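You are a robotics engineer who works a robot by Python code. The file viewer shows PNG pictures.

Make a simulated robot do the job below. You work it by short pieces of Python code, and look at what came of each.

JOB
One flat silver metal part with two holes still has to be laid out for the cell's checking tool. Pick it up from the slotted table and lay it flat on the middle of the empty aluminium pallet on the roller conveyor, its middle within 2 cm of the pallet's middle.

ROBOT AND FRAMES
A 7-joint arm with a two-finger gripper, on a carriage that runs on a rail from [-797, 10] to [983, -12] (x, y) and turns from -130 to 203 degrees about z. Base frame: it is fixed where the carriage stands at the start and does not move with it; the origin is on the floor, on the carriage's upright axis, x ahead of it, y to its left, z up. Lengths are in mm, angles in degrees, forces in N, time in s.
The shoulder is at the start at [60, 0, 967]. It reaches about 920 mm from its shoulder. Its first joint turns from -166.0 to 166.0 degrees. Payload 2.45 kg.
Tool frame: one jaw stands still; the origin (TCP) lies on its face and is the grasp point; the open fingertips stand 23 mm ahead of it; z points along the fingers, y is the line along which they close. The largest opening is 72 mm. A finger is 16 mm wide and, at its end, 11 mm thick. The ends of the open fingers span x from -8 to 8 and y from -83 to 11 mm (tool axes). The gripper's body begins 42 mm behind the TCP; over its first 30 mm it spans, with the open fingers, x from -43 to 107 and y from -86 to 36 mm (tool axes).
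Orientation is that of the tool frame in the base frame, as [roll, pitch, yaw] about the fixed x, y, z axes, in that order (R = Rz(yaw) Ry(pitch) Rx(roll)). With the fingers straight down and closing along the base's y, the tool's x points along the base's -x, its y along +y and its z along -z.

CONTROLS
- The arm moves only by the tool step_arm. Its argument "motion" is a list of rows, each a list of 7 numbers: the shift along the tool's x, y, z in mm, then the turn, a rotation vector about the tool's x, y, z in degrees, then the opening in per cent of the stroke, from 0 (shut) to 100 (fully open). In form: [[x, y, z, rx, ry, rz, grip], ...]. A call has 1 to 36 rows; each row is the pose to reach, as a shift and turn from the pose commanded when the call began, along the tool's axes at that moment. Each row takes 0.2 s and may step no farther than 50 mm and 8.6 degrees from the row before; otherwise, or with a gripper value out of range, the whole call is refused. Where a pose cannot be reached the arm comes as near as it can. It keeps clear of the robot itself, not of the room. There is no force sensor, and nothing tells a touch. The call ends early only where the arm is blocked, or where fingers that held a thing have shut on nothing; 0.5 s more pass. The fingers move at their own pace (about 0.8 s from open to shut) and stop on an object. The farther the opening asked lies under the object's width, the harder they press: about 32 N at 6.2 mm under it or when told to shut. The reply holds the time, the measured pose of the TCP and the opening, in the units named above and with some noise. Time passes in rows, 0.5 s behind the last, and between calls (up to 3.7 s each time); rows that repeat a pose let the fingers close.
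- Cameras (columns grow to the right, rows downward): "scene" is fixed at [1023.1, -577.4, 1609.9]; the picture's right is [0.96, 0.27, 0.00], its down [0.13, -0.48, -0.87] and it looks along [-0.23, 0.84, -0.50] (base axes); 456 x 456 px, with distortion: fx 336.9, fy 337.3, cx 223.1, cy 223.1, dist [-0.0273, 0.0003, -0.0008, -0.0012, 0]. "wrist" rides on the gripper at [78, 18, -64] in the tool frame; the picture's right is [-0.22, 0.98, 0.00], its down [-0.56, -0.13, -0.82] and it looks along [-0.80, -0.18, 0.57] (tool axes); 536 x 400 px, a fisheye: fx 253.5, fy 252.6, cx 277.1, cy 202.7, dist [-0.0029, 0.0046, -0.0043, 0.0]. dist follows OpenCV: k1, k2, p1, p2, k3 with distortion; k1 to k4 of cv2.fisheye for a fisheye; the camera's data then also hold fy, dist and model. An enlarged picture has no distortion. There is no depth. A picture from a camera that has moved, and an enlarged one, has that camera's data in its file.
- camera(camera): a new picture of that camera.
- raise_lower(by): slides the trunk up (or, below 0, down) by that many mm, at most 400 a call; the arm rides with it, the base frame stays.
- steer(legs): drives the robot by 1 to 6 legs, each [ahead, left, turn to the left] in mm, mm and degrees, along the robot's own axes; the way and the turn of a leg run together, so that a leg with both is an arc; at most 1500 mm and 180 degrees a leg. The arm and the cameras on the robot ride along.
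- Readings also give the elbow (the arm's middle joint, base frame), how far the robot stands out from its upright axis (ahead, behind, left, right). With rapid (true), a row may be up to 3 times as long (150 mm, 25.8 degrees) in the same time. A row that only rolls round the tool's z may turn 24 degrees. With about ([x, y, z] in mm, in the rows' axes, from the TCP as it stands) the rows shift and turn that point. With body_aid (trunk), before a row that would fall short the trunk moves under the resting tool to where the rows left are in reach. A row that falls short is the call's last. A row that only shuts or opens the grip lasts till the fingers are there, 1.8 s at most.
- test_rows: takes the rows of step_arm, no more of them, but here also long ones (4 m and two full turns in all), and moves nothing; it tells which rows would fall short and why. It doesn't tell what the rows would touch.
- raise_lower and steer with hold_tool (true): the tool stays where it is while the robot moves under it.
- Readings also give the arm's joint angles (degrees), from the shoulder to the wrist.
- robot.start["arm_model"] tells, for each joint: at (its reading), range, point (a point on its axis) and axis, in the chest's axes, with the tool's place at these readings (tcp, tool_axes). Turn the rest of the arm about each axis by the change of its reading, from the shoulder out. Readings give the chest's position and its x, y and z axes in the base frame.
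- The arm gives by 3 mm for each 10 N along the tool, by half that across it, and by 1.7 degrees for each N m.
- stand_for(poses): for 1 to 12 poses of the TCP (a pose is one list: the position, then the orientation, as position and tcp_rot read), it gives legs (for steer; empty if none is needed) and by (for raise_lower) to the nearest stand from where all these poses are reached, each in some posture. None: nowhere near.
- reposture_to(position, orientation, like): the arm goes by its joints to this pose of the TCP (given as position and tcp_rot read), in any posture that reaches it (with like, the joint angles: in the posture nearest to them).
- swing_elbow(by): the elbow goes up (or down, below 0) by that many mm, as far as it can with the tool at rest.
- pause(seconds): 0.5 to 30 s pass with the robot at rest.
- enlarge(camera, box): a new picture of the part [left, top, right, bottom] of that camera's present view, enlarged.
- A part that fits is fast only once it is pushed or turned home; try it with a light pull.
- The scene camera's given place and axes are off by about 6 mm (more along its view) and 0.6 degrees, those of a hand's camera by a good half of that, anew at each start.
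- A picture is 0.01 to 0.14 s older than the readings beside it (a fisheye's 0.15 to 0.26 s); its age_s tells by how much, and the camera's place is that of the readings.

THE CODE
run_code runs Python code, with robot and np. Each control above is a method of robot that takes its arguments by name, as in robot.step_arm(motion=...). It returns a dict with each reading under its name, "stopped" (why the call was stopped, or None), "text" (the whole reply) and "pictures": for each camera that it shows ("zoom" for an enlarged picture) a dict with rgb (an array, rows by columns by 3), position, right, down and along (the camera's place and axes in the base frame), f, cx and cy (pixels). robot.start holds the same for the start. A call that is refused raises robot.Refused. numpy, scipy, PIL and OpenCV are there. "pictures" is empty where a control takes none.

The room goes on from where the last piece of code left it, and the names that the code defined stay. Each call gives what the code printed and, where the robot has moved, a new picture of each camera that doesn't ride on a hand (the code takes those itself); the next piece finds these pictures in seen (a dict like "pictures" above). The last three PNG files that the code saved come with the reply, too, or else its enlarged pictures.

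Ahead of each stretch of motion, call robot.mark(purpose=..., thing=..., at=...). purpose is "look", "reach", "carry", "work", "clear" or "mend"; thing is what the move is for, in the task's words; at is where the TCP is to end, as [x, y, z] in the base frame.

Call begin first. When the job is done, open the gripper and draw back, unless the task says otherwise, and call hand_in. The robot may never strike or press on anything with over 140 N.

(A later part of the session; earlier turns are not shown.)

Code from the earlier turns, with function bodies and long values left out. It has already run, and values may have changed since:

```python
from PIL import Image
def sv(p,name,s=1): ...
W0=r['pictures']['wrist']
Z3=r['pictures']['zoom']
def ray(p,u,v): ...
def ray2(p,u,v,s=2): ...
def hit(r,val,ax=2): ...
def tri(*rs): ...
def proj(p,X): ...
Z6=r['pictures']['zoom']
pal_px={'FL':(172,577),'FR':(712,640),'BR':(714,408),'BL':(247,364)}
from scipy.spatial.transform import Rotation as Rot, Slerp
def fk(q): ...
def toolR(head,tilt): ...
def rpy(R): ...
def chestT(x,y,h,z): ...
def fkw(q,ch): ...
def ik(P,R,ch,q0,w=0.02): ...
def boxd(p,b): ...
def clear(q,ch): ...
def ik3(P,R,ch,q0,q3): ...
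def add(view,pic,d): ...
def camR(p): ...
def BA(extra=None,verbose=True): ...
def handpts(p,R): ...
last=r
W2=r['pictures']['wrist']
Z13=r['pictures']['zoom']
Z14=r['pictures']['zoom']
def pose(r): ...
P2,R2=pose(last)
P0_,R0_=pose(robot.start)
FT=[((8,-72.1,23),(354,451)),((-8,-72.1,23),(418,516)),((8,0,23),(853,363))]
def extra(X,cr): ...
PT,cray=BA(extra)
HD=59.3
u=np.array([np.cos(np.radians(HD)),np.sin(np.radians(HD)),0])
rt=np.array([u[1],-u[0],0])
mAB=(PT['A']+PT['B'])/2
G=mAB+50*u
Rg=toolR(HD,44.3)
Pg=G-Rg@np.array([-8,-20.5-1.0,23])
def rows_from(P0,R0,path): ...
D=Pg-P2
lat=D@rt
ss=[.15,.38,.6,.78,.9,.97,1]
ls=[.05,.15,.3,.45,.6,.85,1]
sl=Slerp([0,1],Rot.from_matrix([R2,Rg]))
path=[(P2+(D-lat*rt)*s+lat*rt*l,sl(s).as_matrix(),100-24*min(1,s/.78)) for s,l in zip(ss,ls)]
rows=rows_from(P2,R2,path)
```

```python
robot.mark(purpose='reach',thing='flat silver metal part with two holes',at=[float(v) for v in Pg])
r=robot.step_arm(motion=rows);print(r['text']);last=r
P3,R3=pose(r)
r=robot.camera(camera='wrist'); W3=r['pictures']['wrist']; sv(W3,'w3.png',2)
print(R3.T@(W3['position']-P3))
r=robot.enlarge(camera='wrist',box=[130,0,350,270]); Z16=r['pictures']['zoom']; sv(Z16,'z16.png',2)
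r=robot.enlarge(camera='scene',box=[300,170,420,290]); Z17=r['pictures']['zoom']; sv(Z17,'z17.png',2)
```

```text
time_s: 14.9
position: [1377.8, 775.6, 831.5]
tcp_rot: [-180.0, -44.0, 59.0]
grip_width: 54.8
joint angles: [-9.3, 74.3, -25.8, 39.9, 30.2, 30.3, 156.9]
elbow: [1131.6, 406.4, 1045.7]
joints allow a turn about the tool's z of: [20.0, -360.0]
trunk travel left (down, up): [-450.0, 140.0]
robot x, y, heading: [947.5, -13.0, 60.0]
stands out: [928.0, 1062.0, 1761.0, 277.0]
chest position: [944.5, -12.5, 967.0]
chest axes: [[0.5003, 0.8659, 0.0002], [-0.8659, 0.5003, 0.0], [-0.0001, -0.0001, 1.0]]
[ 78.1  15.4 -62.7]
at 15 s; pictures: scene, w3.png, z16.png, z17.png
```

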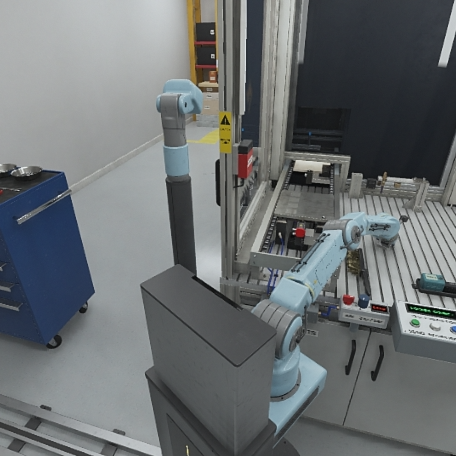

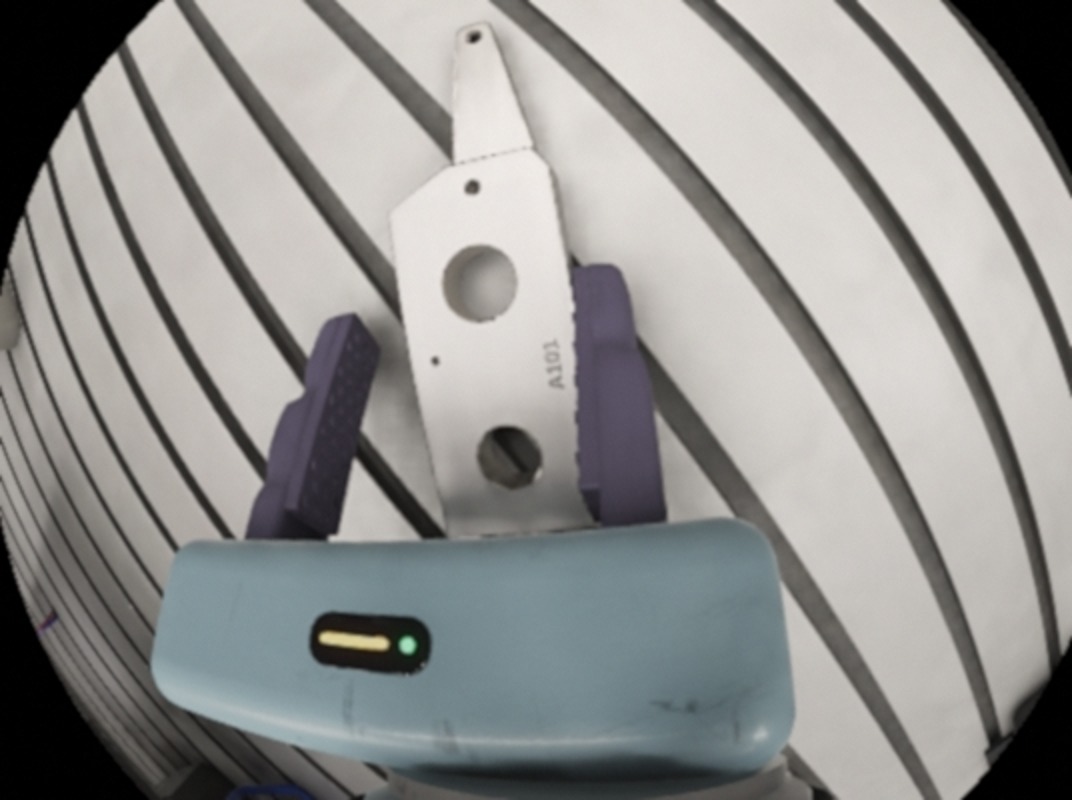

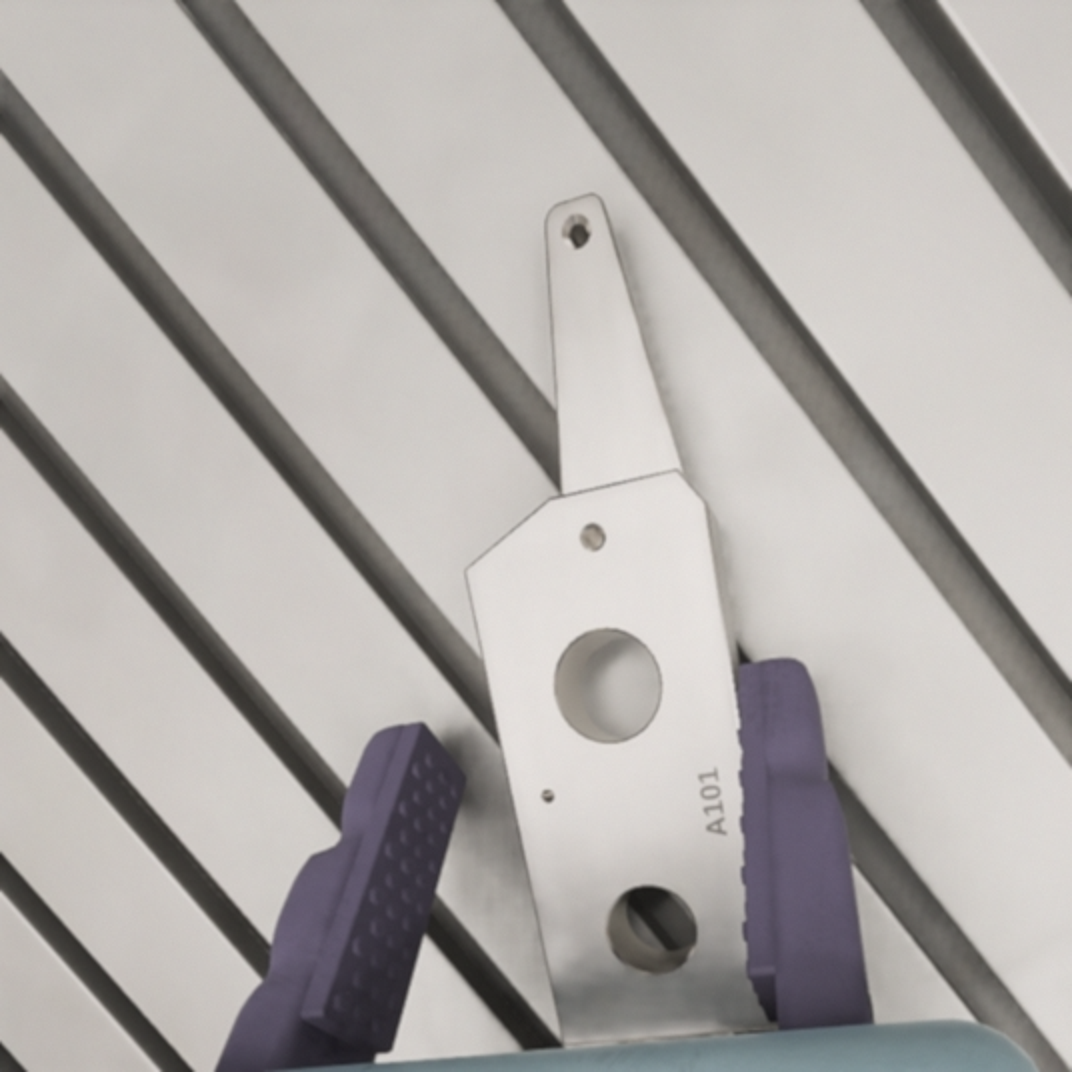

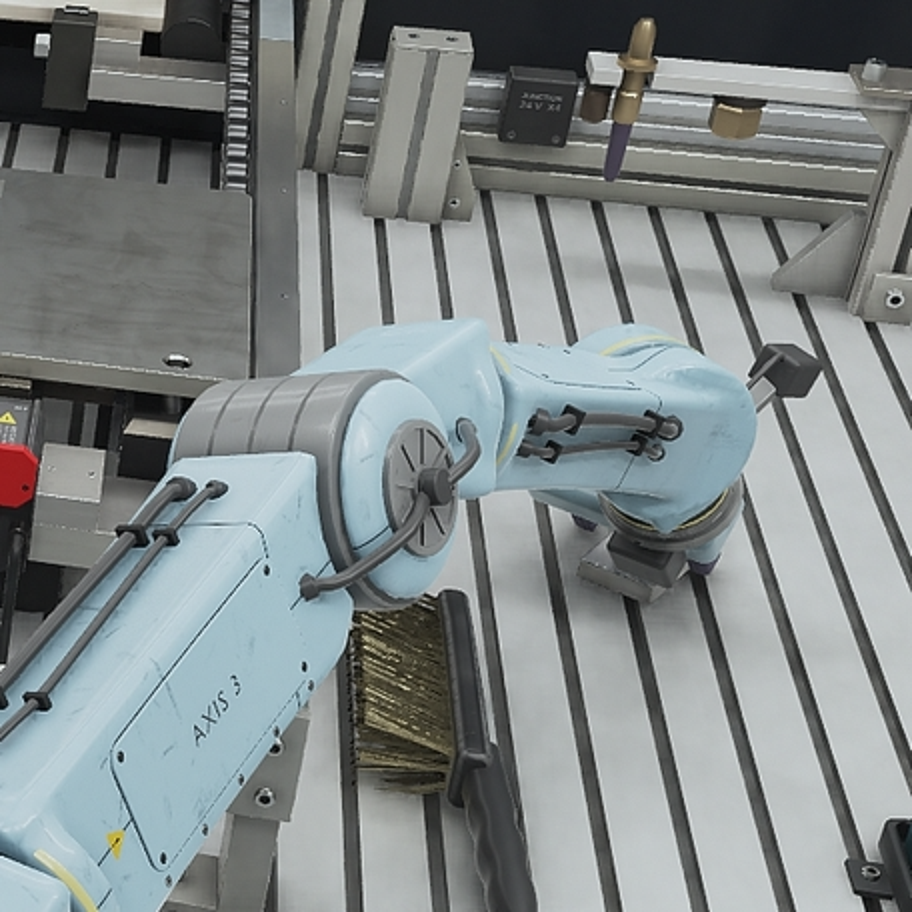

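```python
add('W3',Z16,{'D':(465,571),'C':(705,501),'h1':(652,929),'h2':(608,685),'s1':(547,795),'s2':(592,537),'s3':(576,231)})
PT,cray=BA(extra,verbose=False)
for k in ['A','Abot','h1','h2','palhole']: print(k,PT[k])
print('tip low',P3+R3@np.array([-8,0,23]),'edge',(R3.T@(PT['B']-P3))[1],(R3.T@(PT['C']-P3))[1])
pc=np.array([hit(cray('S',Z3,*v),PT['palhole'][2]) for v in pal_px.values()]);PC=pc.mean(0);print(pc,PC)
print('switch',[hit(cray('S',Z6,*p),y,1) for p in [(182,505),(165,637)] for y in (400,480)])
conv=np.array([[840,385,795],[1147,1400,946]]);post=np.array([[727,390,0],[830,490,2000]])
ch=chestT(944.5,-12.4,60,967.1)
Rl=toolR(63,44.1);Pl=P3-45*u-35*rt+np.array([0,0,180])
Rp=toolR(89.6,44.1)
Gp=np.array([PC[0],PC[1]-10,PC[2]+2.2]);Pp=Gp-Rp@np.array([-8,-20.5,23]);Ph=Pp+np.array([0,-3,38])
ql,e=ik3(Pl,Rl,ch,np.array(last['joint angles']),-25);print(Pl,ql,e)
for q3 in (-25,-10,-5,0,5):
    for P in (Ph,Pp):
        q,e=ik3(P,Rp,ch,np.array([-25,50,0,65,10,25,160.]),q3);print(q,np.array(clear(q,ch)),fkw(q,ch)[2][3])
qh,e=ik3(Ph,Rp,ch,np.array([-25,50,0,65,10,25,160.]),-3)
for s in np.linspace(0,1,6):
    q=ql+(qh-ql)*s;p,R,pts=fkw(q,ch);H=handpts(p,R)
    print(round(s,1),p,rpy(R),'conv',boxd(H,conv).min().round(),np.array(clear(q,ch)))
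```

```text
A [1321.5  762.9  818.8]
Abot [1321.4  762.9  807.1]
h1 [1349.6  769.7  818.9]
h2 [1371.1  806.2  819. ]
palhole [1081.6  703.7  945.6]
tip low [1383.1  784.4  809.4] edge -0.6856133497952076 -1.1232133265635111
[[ 880.1  688.2  945.6]
 [1120.2  689.1  945.6]
 [1122.1  946.1  945.6]
 [ 883.2  942.1  945.6]] [1001.4  816.4  945.6]
switch [array([ 833.1,  400. , 1330. ]), array([ 817.7,  480. , 1307.7]), array([ 821.6,  400. , 1209.5]), array([ 805.2,  480. , 1177.2])]
[1324.7  754.8 1011.5] [-13.8  54.4 -25.   51.2  21.1  40.2 154.2] 2.835369853131595e-13
[-38.3  47.1 -25.   67.3  34.4  33.1 139.1] [142.  117.8] [ 944.3  359.5 1218. ]
[-38.5  49.7 -25.   69.4  41.8  29.1 134.1] [104.  113.4] [ 941.7  370.2 1203.4]
[-30.9  45.4 -10.   67.3  14.9  28.7 153.2] [142.  149.4] [ 976.4  355.2 1225.2]
[-31.   47.9 -10.   69.4  20.4  23.9 150.3] [104.  147.5] [ 975.7  366.  1211.3]
[-28.3  45.2  -5.   67.3   7.4  27.9 158.6] [142.  159.7] [ 987.1  354.1 1226.2]
[-28.4  47.6  -5.   69.4  11.7  22.9 156.9] [104.  158.8] [ 987.1  365.  1212.4]
[-25.8  45.1   0.   67.3  -0.3  27.4 164.2] [142. 170.] [ 997.8  353.2 1226.5]
[-25.8  47.5   0.   69.4   2.4  22.3 164. ] [104.  169.9] [ 998.5  364.  1212.8]
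[-23.2  45.2   5.   67.3  -8.3  27.3 169.8] [142.  180.3] [1008.5  352.5 1226.2]
[-23.2  47.6   5.   69.4  -7.2  22.1 171.2] [104. 181.] [1009.9  363.3 1212.4]
0.0 [1324.7  754.8 1011.5] [180.  -44.1  63. ] conv 99.0 [203.7 248.9]
0.2 [1271.4  770.4 1008.3] [-179.7  -43.7   67.2] conv 66.0 [171.6 233.6]
0.4 [1214.   782.9 1006.1] [-179.6  -43.5   72. ] conv 38.0 [147.7 217.3]
0.6 [1153.   791.3 1005.1] [-179.6  -43.5   77.3] conv 37.0 [140.1 200.1]
0.8 [1088.7  794.9 1005.7] [-179.7  -43.7   83.2] conv 38.0 [140.4 182.3]
1.0 [1021.8  793.  1007.9] [-180.   -44.1   89.6] conv 40.0 [142.  163.9]
at 15 s; pictures: none, as the robot has not moved
```

```python
r=robot.step_arm(motion=[[0,0,0,0,0,0,0]]);print(r['position'],r['tcp_rot'],r['grip_width'],r['stopped']);last=r
P4,R4=pose(r)
Z18=robot.enlarge(camera='wrist',box=[130,0,350,270])['pictures']['zoom']; sv(Z18,'z18.png',2)
if 36<last['grip_width']<43:
    Pl=Pl+np.array([0,0,4])
    D=Pl-P4;sl=Slerp([0,1],Rot.from_matrix([R4,Rl]));path=[]
    for t in np.linspace(0,1,10)[1:]:
        s=3*t*t-2*t**3
        path.append((P4+np.array([D[0]*s**1.4,D[1]*s**1.4,D[2]*s]),sl(s*s).as_matrix(),0))
    rows=rows_from(P4,R4,path);t=robot.test_rows(motion=rows)['text'];print(t)
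    if 'every row' in t:
        robot.mark(purpose='carry',thing='flat silver metal part with two holes',at=[float(v) for v in Pp])
        r=robot.step_arm(motion=rows);print(r['text']);last=r
        W5=robot.camera(camera='wrist')['pictures']['wrist']; sv(W5,'w5.png',2)
        Z19=robot.enlarge(camera='wrist',box=[130,0,350,270])['pictures']['zoom']; sv(Z19,'z19.png',2)
```

```text
[1377.7, 775.5, 831.4] [-180.0, -44.3, 59.0] 41.3 None
every row is in reach
time_s: 18.0
position: [1334.4, 757.7, 995.5]
tcp_rot: [179.7, -43.8, 62.5]
grip_width: 0.0
joint angles: [-13.6, 56.5, -26.4, 50.2, 23.0, 39.9, 153.9]
elbow: [1092.3, 377.4, 1163.8]
joints allow a turn about the tool's z of: [30.0, -360.0]
trunk travel left (down, up): [-450.0, 140.0]
robot x, y, heading: [947.5, -13.0, 60.0]
stands out: [891.0, 1062.0, 1761.0, 277.0]
chest position: [944.7, -12.2, 967.4]
chest axes: [[0.5003, 0.8658, -0.0003], [-0.8658, 0.5003, 0.0], [0.0001, 0.0002, 1.0]]
stopped in row 8: the held thing left the tool; the commanded pose is now the measured one
at 18 s; pictures: scene, z18.png, w5.png, z19.png
```

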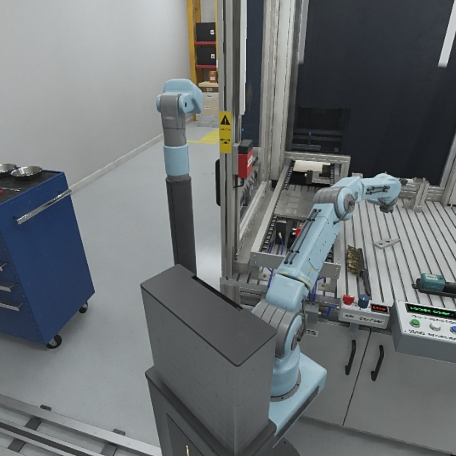

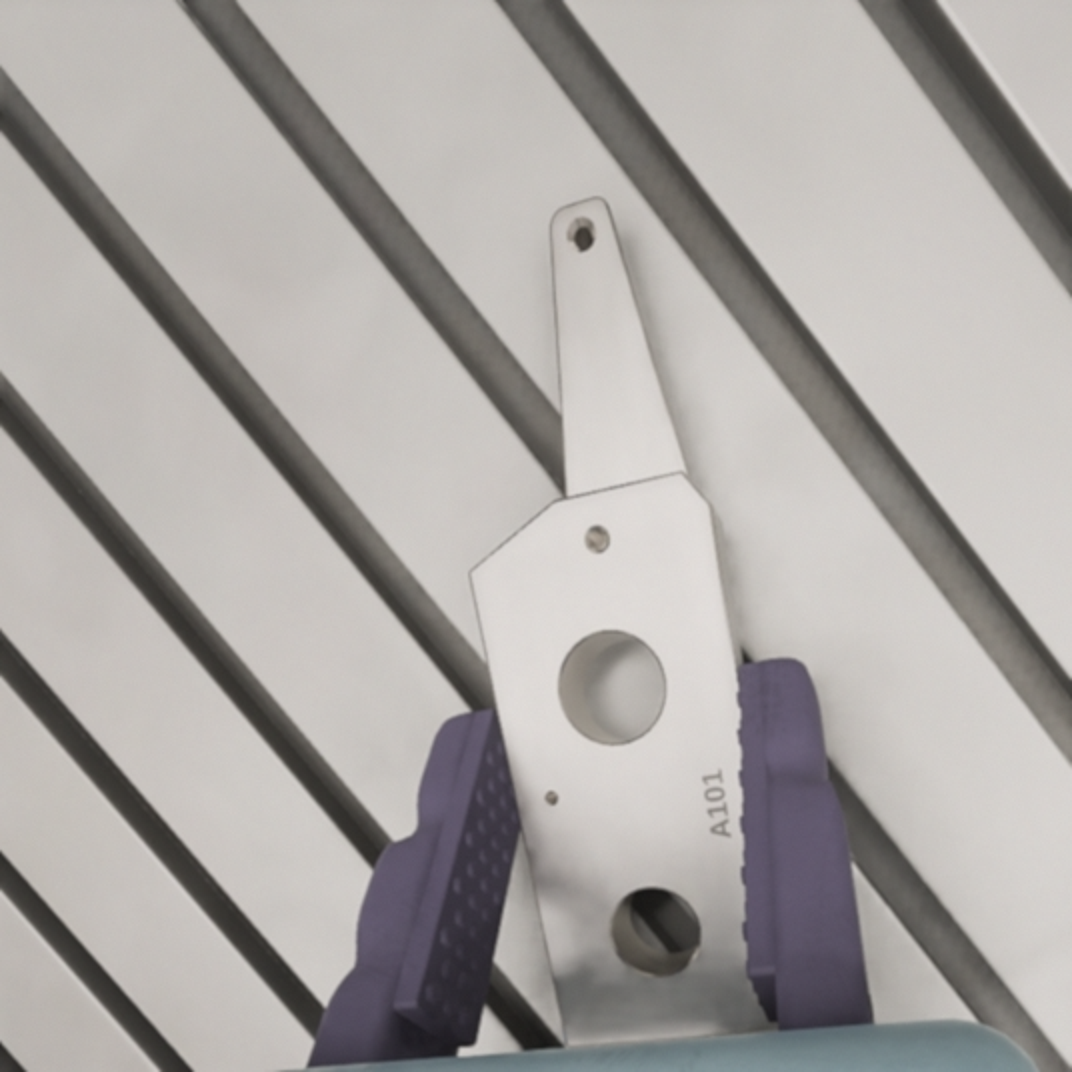

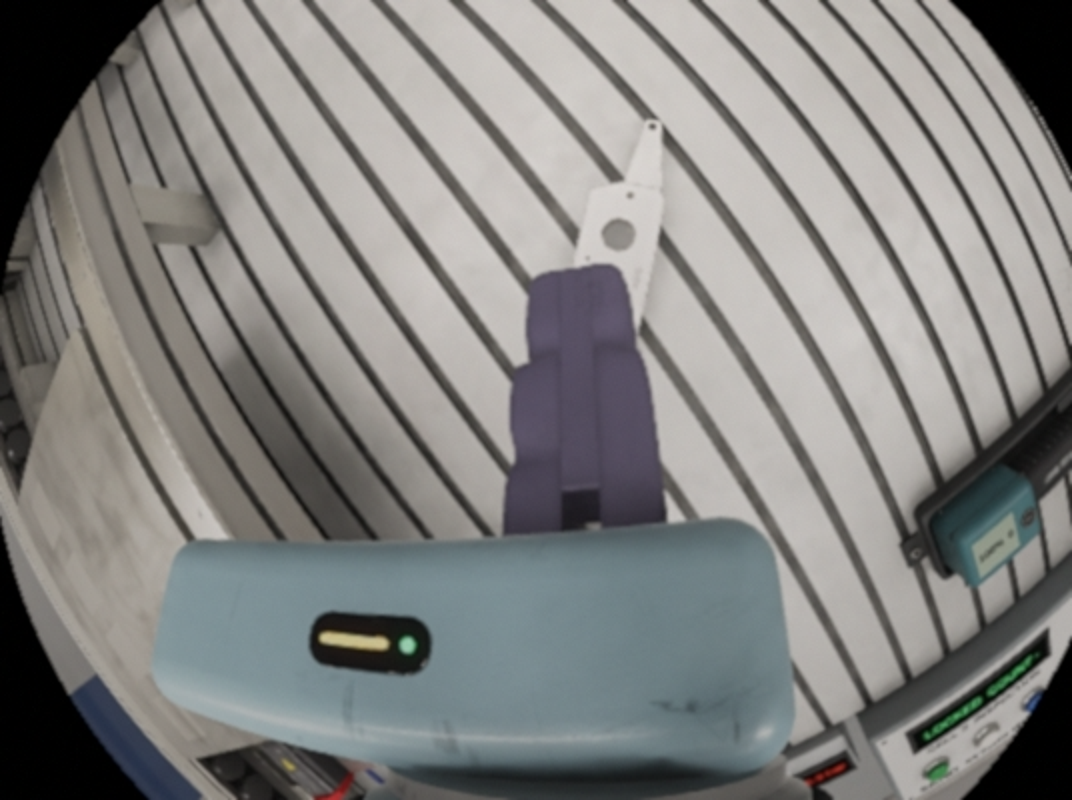

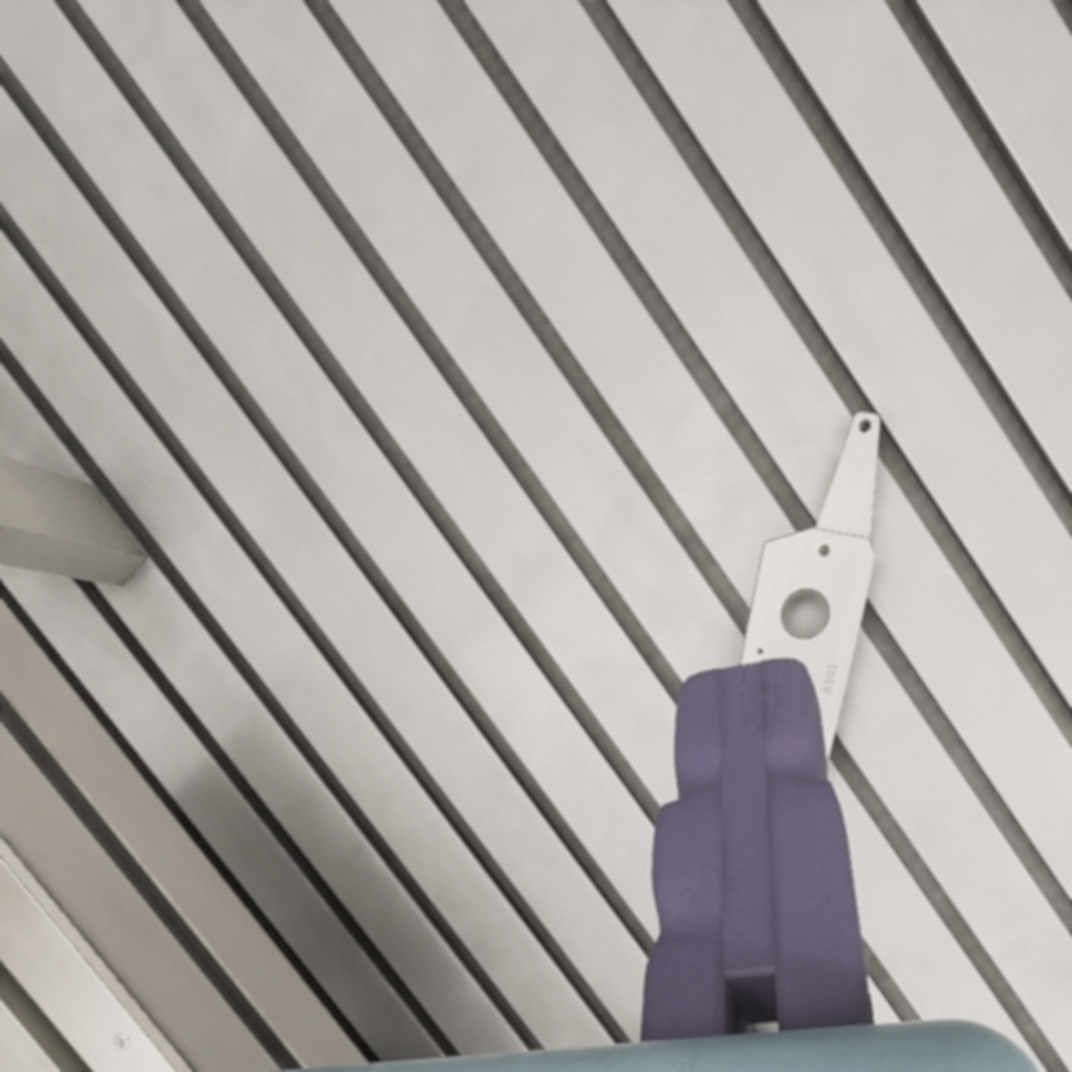

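```python
P5,R5=pose(last)
Z20=robot.enlarge(camera='scene',box=[362,218,412,268])['pictures']['zoom']; sv(Z20,'z20.png',2)
Z21=robot.enlarge(camera='wrist',box=[250,50,370,170])['pictures']['zoom']; sv(Z21,'z21.png',2)
Image.fromarray(Z18['rgb'][310:460,190:440]).resize((1250,750),Image.BICUBIC).save('c18.png')
for uv in [(492,709),(520,835),(475,1040),(415,1005)]:
    o,d=cray('W3',Z18,*uv);o=R4.T@(o-P4);d=R4.T@d;X=hit((o,d),-41.3,1);print(uv,X,P4+R4@X)
```

```text
(492, 709) [  8.8 -41.3  22. ] [1353.4  815.3  821.8]
(520, 835) [ -7.5 -41.3   7.5] [1342.2  796.6  820.8]
(475, 1040) [ -7.1 -41.3 -29.6] [1329.   774.7  847.7]
(415, 1005) [  7.9 -41.3 -30.4] [1334.3  783.4  858.7]
at 18 s; pictures: z20.png, z21.png, c18.png
```

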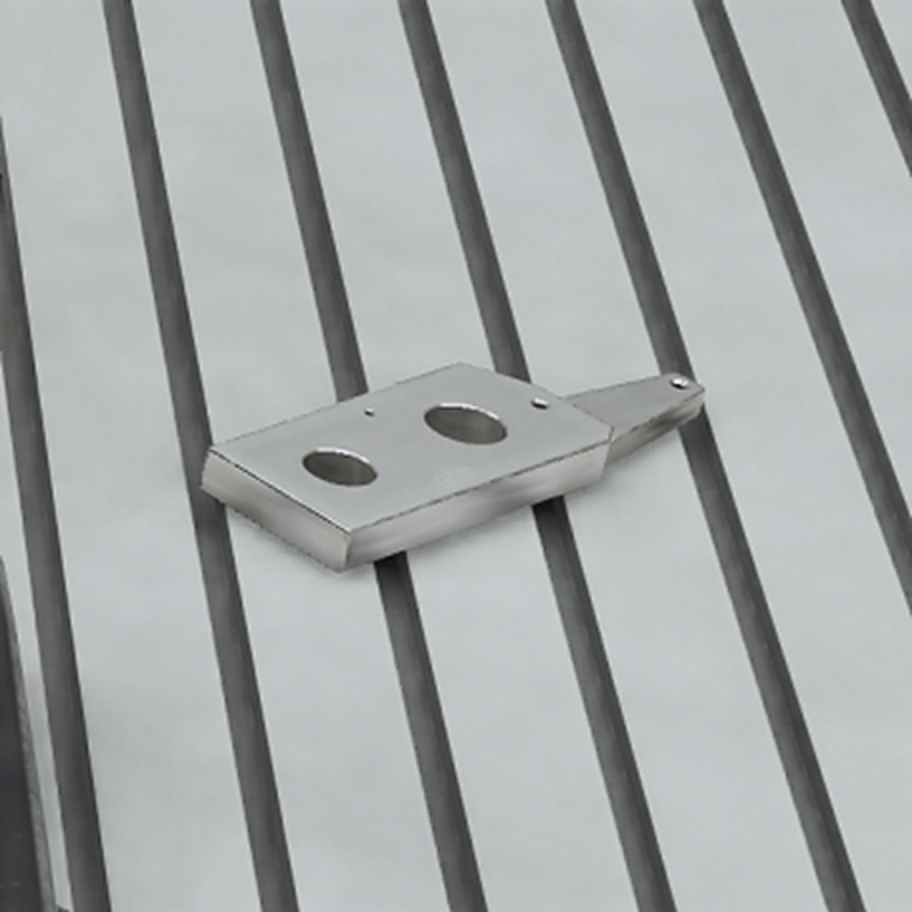

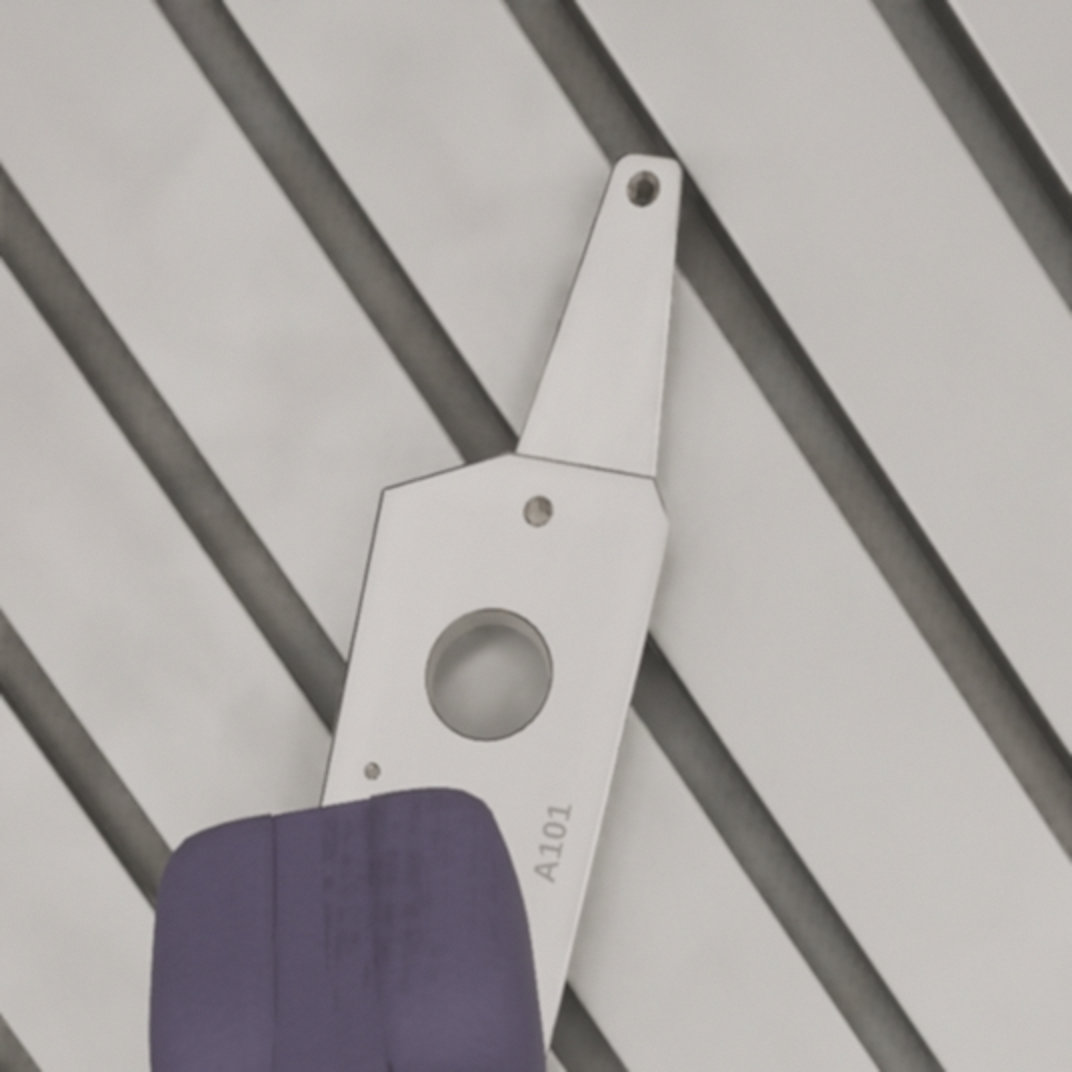

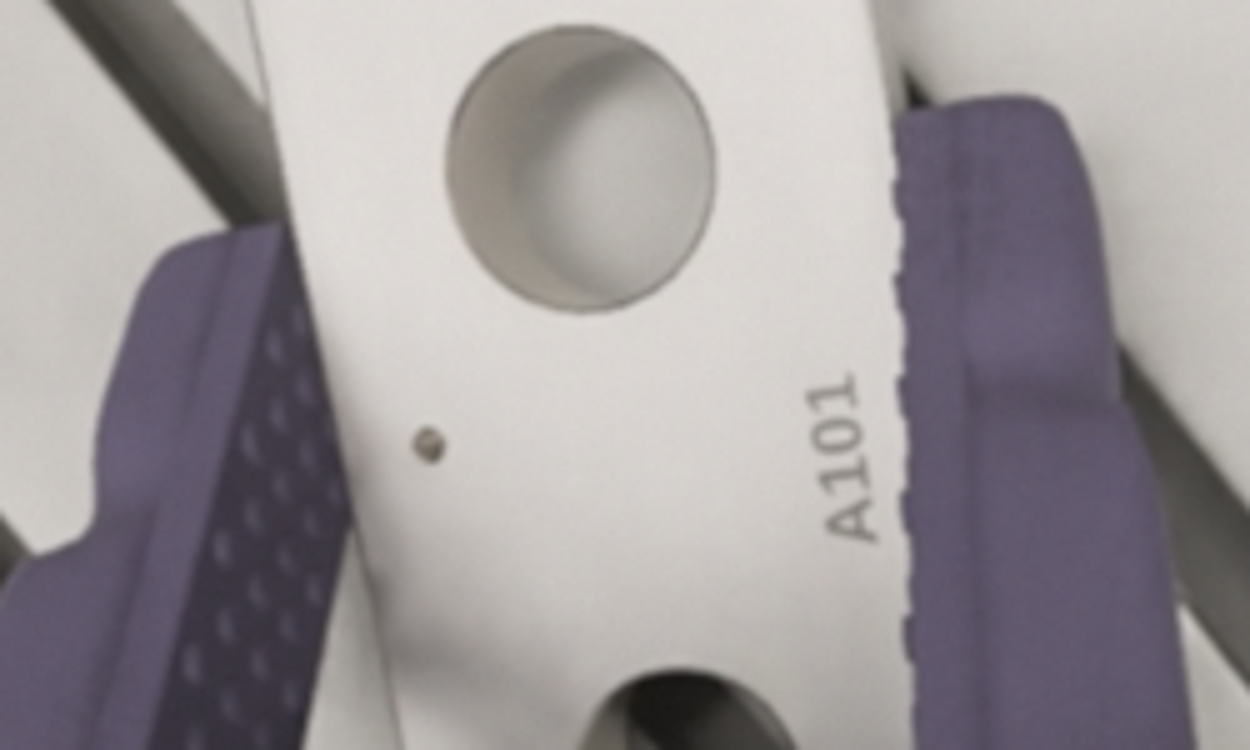

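```python
add('S',Z20,{'nD':(461,362),'nC':(611,438),'nh2':(465,423),'ns1':(369,412),'ns2':(540,404),'ns3':(680,382)})
add('W5',Z21,{'nD':(384,490),'nC':(667,517),'nh2':(489,674),'ns1':(372,770),'ns2':(538,511),'ns3':(643,188)})
PT,cray=BA(extra,verbose=False)
for k in ['nD','nC','nh2','ns1','ns2','ns3','h2','Abot']: print(k,PT[k])
old=np.array([PT[k][:2] for k in ['D','C','h2','s1','s2','s3']]);new=np.array([PT['n'+k][:2] for k in ['D','C','h2','s1','s2','s3']])
a=old-old.mean(0);b=new-new.mean(0);th=np.arctan2((a[:,0]*b[:,1]-a[:,1]*b[:,0]).sum(),(a*b).sum())
M=np.array([[np.cos(th),-np.sin(th)],[np.sin(th),np.cos(th)]]);print(np.degrees(th),a@M.T-b)
HD2=HD+np.degrees(th);mAB2=np.r_[M@(((PT['A']+PT['B'])/2)[:2]-old.mean(0))+new.mean(0),819]
u2=np.array([np.cos(np.radians(HD2)),np.sin(np.radians(HD2)),0]);rt2=np.array([u2[1],-u2[0],0])
print(HD2,mAB2,mAB2+52*u2, hit(cray('S',Z20,210,447),819),hit(cray('S',Z20,350,531),819))
G2=mAB2+52*u2;G2[2]=808.2
for cx in (944.5,980):
 for dz in (0,60):
  ch=chestT(cx,-12.4,60,967.1+dz)
  for tilt in (34,38,44):
    R=toolR(HD2,tilt);P=G2-R@np.array([-8,-21.5,23])
    for q3 in (-60,-45,-30):
        q,e=ik3(P,R,ch,np.array([-10,70,0,40,20,35,160.]),q3)
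        if e<.5: print(cx,dz,tilt,q,np.array(clear(q,ch)))
```

```text
nD [1369.1  825.5  819.7]
nC [1398.5  797.4  819.7]
nh2 [1366.3  795.5  819.8]
ns1 [1344.8  794.9  819.7]
ns2 [1384.7  809.4  819.8]
ns3 [1420.5  835.6  816.1]
h2 [1371.1  806.4  818.6]
Abot [1321.3  763.   806.9]
-17.126394961217244 [[-0.2  0.2]
 [-0.1 -0.8]
 [ 0.  -0. ]
 [-0.1 -0.1]
 [ 0.   0.2]
 [ 0.3  0.5]]
42.17360503878275 [1319.9  753.3  819. ] [1358.4  788.3  819. ] [1306.3  769.8  819. ] [1334.   739.3  819. ]
944.5 0 34 [-11.   84.9 -60.   17.6  33.5  62.5 180.2] [ 37.6 267.8]
944.5 0 34 [ -9.8  83.3 -45.   17.6  17.9  60.5 183.2] [ 41.1 270.5]
944.5 0 34 [ -8.2  82.  -30.   17.6   1.7  59.1 186.5] [ 43.9 274. ]
944.5 0 38 [-17.2  82.  -60.   32.9  40.9  50.8 176.2] [ 55.6 238.8]
944.5 0 38 [-14.9  79.  -45.   32.9  24.   46.8 182.3] [ 68.1 247.1]
944.5 0 38 [-11.9  76.7 -30.   32.9   5.5  44.3 189.6] [ 77.8 257.3]
944.5 0 44 [-21.8  80.6 -60.   43.7  49.   38.5 173.3] [ 52.  215.5]
944.5 0 44 [-18.7  76.5 -45.   43.7  29.6  33.  182.9] [ 67.4 228.2]
944.5 0 44 [-14.7  73.6 -30.   43.7   6.2  29.9 195.7] [ 81.1 243.9]
944.5 60 34 [ -8.9  90.8 -60.   12.1  33.2  59.3 185. ] [ 56.3 276.9]
944.5 60 34 [ -8.1  89.7 -45.   12.1  17.5  58.  187.2] [ 56.3 277.9]
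944.5 60 34 [ -6.9  88.8 -30.   12.1   1.5  57.1 189.6] [ 56.3 279.3]
944.5 60 38 [-16.6  87.2 -60.   31.2  43.5  46.3 178.7] [ 71.2 241.8]
944.5 60 38 [-14.4  84.3 -45.   31.2  26.   42.5 184.9] [ 84.3 249.2]
944.5 60 38 [-11.5  82.1 -30.   31.2   6.7  40.1 192.4] [ 95.9 258.7]
944.5 60 44 [-21.2  86.  -60.   41.9  52.6  34.4 175.1] [ 61.  218.5]
944.5 60 44 [-18.2  82.1 -45.   41.9  32.2  28.9 185. ] [ 75.8 230.5]
944.5 60 44 [-14.3  79.2 -30.   41.9   6.9  25.8 199.2] [ 88.5 245.3]
980 0 34 [-20.6  80.6 -60.   35.9  39.6  55.2 175.4] [ 63.4 256.2]
980 0 34 [-18.   77.4 -45.   35.9  23.1  50.9 181.7] [ 77.5 265.6]
980 0 34 [-14.7  74.9 -30.   35.9   5.1  48.2 189.1] [ 88.5 277.2]
980 0 38 [-23.7  79.5 -60.   43.2  44.1  47.  174.3] [ 66.8 240.2]
980 0 38 [-20.6  75.6 -45.   43.2  26.3  41.7 182.6] [ 83.9 252.7]
980 0 38 [-16.6  72.7 -30.   43.2   5.9  38.6 192.9] [ 98.7 268. ]
980 0 44 [-27.3  78.8 -60.   51.1  51.2  35.9 172.4] [ 57.  221.1]
980 0 44 [-23.6  74.1 -45.   51.1  30.6  29.5 184.1] [ 74.4 237.3]
980 0 44 [-18.9  70.7 -30.   51.1   4.2  26.1 200.7] [ 89.3 256.9]
980 60 34 [-20.2  85.8 -60.   34.9  43.   50.5 177.4] [ 83.2 257.7]
980 60 34 [-17.7  82.5 -45.   34.9  26.   46.1 183.8] [ 98.5 266.7]
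980 60 34 [-14.5  80.1 -30.   34.9   7.   43.4 191.7] [111.7 277.9]
980 60 38 [-23.3  84.9 -60.   42.   48.1  42.6 175.7] [ 77.3 241.9]
980 60 38 [-20.3  81.  -45.   42.   29.6  37.2 184.3] [ 93.5 253.9]
980 60 38 [-16.4  78.  -30.   42.    7.7  33.9 195.5] [107.2 268.7]
980 60 44 [-26.8  84.4 -60.   49.6  56.2  32.  173.1] [ 65.  223.3]
980 60 44 [-23.2  79.7 -45.   49.6  34.5  25.3 185.3] [ 81.6 238.9]
980 60 44 [-18.6  76.3 -30.   49.6   4.9  21.7 204.5] [ 95.6 257.9]
at 18 s; pictures: none, as the robot has not moved
```

```python
ch=chestT(944.5,-12.4,60,967.1)
print('earlier clearance',clear(np.array([-9.3,74.3,-25.8,39.9,30.2,30.3,156.9]),ch))
q0=np.array(last['joint angles'])
T2=40
Rg2=toolR(HD2,T2);Pg2=G2-Rg2@np.array([-8,-21.5,23]);Ppre2=Pg2+np.array([0,0,55])-25*u2+6*rt2
for seed in ([-5,70,0,40,-40,40,-150.],[-5,70,0,40,150,-40,50.]):
    for q3 in (-10,0,10,20,30):
        out=[]
        Rp=toolR(64,T2);Pp=np.array([997,808,946.5])-Rp@np.array([-8,-20.5,23])
        for P,R in ((Ppre2,Rg2),(Pg2,Rg2),(Pg2+np.array([-50,-30,185]),Rg2),(Pp,Rp)):
            q,e=ik3(P,R,ch,np.array(seed),q3);print(q,round(e,1),np.array(clear(q,ch)))
        print()
```

```text
earlier clearance (np.float64(92.6077163492993), np.float64(268.02336893887707))
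[  -8.9   63.2  -10.    50.5  -22.9   35.5 -154.3] 0.0 [137.2 264.9]
[  -7.6   73.5  -10.    37.2  -22.1   38.9 -156.3] 0.0 [ 95.1 270.6]
[ -11.5   52.5  -10.    49.9  -25.3   49.  -160.5] 0.0 [194.1 253.5]
[ -36.    49.9  -10.    63.6  -28.6   37.4 -148.6] 0.0 [108.7 116.2]

[  -5.1   62.9    0.    50.5  -37.7   37.3 -147.3] 0.0 [140.  278.6]
[  -4.8   73.3    0.    37.2  -36.2   40.2 -150.9] 0.0 [ 97.2 280.1]
[  -7.6   52.2    0.    49.9  -37.    50.4 -155.5] 0.0 [194.1 267.3]
[ -31.2   49.6    0.    63.6  -41.8   39.7 -141.7] 0.0 [108.7 134.8]

[  -1.3   63.2   10.    50.5  -51.6   40.1 -141.7] 0.0 [141.7 291.7]
[  -2.    73.5   10.    37.2  -49.7   42.3 -146.6] 0.0 [ 96.9 289.3]
[  -3.7   52.5   10.    49.9  -48.3   52.6 -151.4] 0.0 [194.1 280.8]
[ -26.4   49.9   10.    63.6  -54.1   42.9 -136.4] 0.0 [108.7 150.9]

[   2.4   64.    20.    50.5  -64.6   43.8 -137.9] 0.0 [142.3 304.1]
[   0.8   74.2   20.    37.2  -62.7   45.1 -143.5] 0.0 [ 95.1 298.2]
[   0.1   53.3   20.    49.9  -59.4   55.5 -148.1] 0.0 [194.1 293.5]
[ -21.7   50.9   20.    63.6  -65.6   47.  -132.6] 0.0 [108.7 165.8]

[   5.9   65.5   30.    50.5  -76.6   48.1 -135.6] 0.0 [142.3 315.5]
[   3.4   75.4   30.    37.2  -75.    48.5 -141.5] 0.0 [ 92.8 306.4]
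[   3.7   54.6   30.    49.9  -70.3   59.2 -145.8] 0.0 [194.1 305.3]
[ -17.3   52.5   30.    63.6  -76.4   51.8 -130.3] 0.0 [108.7 179.1]

[ -8.9  63.2 -10.   50.4 175.3 -35.6  43.9] 0.0 [137.2 264.9]
[ -7.6  73.5 -10.   37.1 177.9 -38.9  43.7] 0.0 [ 94.9 270.6]
[-11.5  52.5 -10.   49.8 180.4 -49.   45.2] 0.0 [194.1 253.4]
[-36.   49.9 -10.   63.6 170.7 -37.4  50.6] 0.0 [108.7 116.1]

[ -5.1  62.9   0.   50.4 161.5 -37.3  51.9] 0.0 [139.9 278.6]
[ -4.8  73.3   0.   37.1 164.6 -40.2  49.8] 0.0 [ 97. 280.]
[ -7.6  52.2   0.   49.8 169.5 -50.4  51. ] 0.0 [194.1 267.3]
[-31.3  49.6   0.   63.6 158.7 -39.7  58.7] 0.0 [108.7 134.7]

[ -1.3  63.2  10.   50.4 149.1 -40.1  58.9] 0.0 [141.7 291.7]
[ -2.   73.5  10.   37.1 152.2 -42.3  55.3] 0.0 [ 96.7 289.2]
[ -3.7  52.5  10.   49.8 159.5 -52.6  56.4] 0.0 [194.1 280.7]
[-26.5  49.9  10.   63.6 148.1 -42.9  65.8] 0.0 [108.7 150.8]

[  2.4  64.1  20.   50.4 138.2 -43.8  64.9] 0.0 [142.3 304.1]
[  0.8  74.2  20.   37.1 140.8 -45.1  60. ] 0.0 [ 94.9 298.1]
[  0.1  53.3  20.   49.8 150.1 -55.6  61.4] 0.0 [194.1 293.4]
[-21.8  50.9  20.   63.6 138.9 -47.   71.9] 0.0 [108.7 165.7]

[  5.9  65.5  30.   50.4 128.6 -48.2  69.6] 0.0 [142.3 315.4]
[  3.4  75.4  30.   37.1 130.5 -48.5  63.9] 0.0 [ 92.6 306.3]
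[  3.7  54.7  30.   49.8 141.4 -59.2  65.9] 0.0 [194.1 305.2]
[-17.3  52.5  30.   63.6 130.9 -51.8  77. ] 0.0 [108.7 179. ]
at 18 s; pictures: none, as the robot has not moved
```

```python
for seed,q3 in (([-5,70,0,40,150,-40,50.],20),([-5,70,0,40,-40,40,-150.],10)):
    qpre2,e=ik3(Ppre2,Rg2,ch,np.array(seed),q3)
    for s in np.linspace(0,1,9):
        q=q0+(qpre2-q0)*s;p,R,pts=fkw(q,ch);H=handpts(p,R)
        print(round(s,2),p,rpy(R),'minz',H[:,2].min().round(),'conv',boxd(H,conv).min().round(),np.array(clear(q,ch)))
    print()
qpre2,e=ik3(Ppre2,Rg2,ch,np.array([-5,70,0,40,150,-40,50.]),20)
```

```text
0.0 [1333.5  756.3  994.4] [179.8 -43.7  62.4] minz 972.0 conv 96.0 [194.7 249.9]
0.12 [1325.6  785.4  995.5] [-175.2  -52.6   63.5] minz 975.0 conv 88.0 [188.4 257. ]
0.25 [1327.6  804.1  999.9] [-171.2  -60.8   60.5] minz 980.0 conv 89.0 [183.  263.9]
0.38 [1338.4  811.9 1001.3] [-167.6  -66.8   53.8] minz 975.0 conv 92.0 [175.1 270.8]
0.5 [1354.1  809.7  994.8] [-165.5  -69.2   45.8] minz 966.0 conv 95.0 [165.3 277.5]
0.62 [1368.7  799.3  977.9] [-167.4  -67.5   40.6] minz 951.0 conv 98.0 [157.2 284.2]
0.75 [1376.2  783.2  951.2] [-172.4  -61.7   39.2] minz 931.0 conv 100.0 [150.7 290.9]
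0.88 [1371.5  764.3  918.5] [-177.4  -52.3   40. ] minz 898.0 conv 95.0 [145.7 297.5]
1.0 [1351.9  745.3  886. ] [180.  -40.   42.2] minz 863.0 conv 80.0 [142.3 304.1]

0.0 [1333.5  756.3  994.4] [179.8 -43.7  62.4] minz 972.0 conv 96.0 [194.7 249.9]
0.12 [1335.7  751.9  971.5] [148.3 -27.5 112.5] minz 912.0 conv 91.0 [186.9 255.3]
0.25 [1337.9  747.9  951.4] [141.1   0.4 146.7] minz 881.0 conv 39.0 [177.7 260.6]
0.38 [1340.1  744.6  934. ] [ 152.    26.1 -177.4] minz 877.0 conv 62.0 [170.3 265.9]
0.5 [1342.4  742.3  919.2] [-178.6   36.8 -127.8] minz 888.0 conv 80.0 [164.3 271.1]
0.62 [1344.7  741.1  907.1] [-151.3   24.   -79.4] minz 881.0 conv 126.0 [158.6 276.3]
0.75 [1347.1  741.2  897.5] [-142.7   -1.3  -43.5] minz 872.0 conv 111.0 [152.9 281.5]
0.88 [1349.5  742.6  890.5] [-151.3  -26.7   -7.4] minz 864.0 conv 119.0 [147.1 286.6]
1.0 [1351.9  745.3  886. ] [-180.   -40.    42.2] minz 863.0 conv 80.0 [141.7 291.7]
at 18 s; pictures: none, as the robot has not moved
```

```python
robot.mark(purpose='mend',thing='flat silver metal part with two holes',at=[float(v) for v in Pg2])
r=robot.reposture_to(position=[float(v) for v in Ppre2],orientation=[float(v) for v in rpy(Rg2)],like=[float(v) for v in qpre2])
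print(r['text']); last=r;P6,R6=pose(r)
W6=robot.camera(camera='wrist')['pictures']['wrist']; sv(W6,'w6.png',2)
print(R6.T@(W6['position']-P6))
Z22=robot.enlarge(camera='wrist',box=[175,5,345,195])['pictures']['zoom']; sv(Z22,'z22.png',2)
Z23=robot.enlarge(camera='scene',box=[300,170,420,290])['pictures']['zoom']; sv(Z23,'z23.png',2)
```

```text
time_s: 22.0
position: [1351.9, 745.8, 886.7]
tcp_rot: [180.0, -39.9, 42.2]
grip_width: 0.0
joint angles: [2.7, 64.1, 21.0, 50.5, 137.3, -44.5, 65.5]
elbow: [1169.2, 367.5, 1113.0]
trunk travel left (down, up): [-450.0, 140.0]
robot x, y, heading: [947.5, -13.0, 60.0]
stands out: [892.0, 1062.0, 1761.0, 277.0]
chest position: [944.1, -12.0, 966.7]
chest axes: [[0.5003, 0.8658, -0.0001], [-0.8658, 0.5003, -0.0001], [0.0, 0.0001, 1.0]]
[ 76.6  16.  -63.4]
at 22 s; pictures: scene, w6.png, z22.png, z23.png
```

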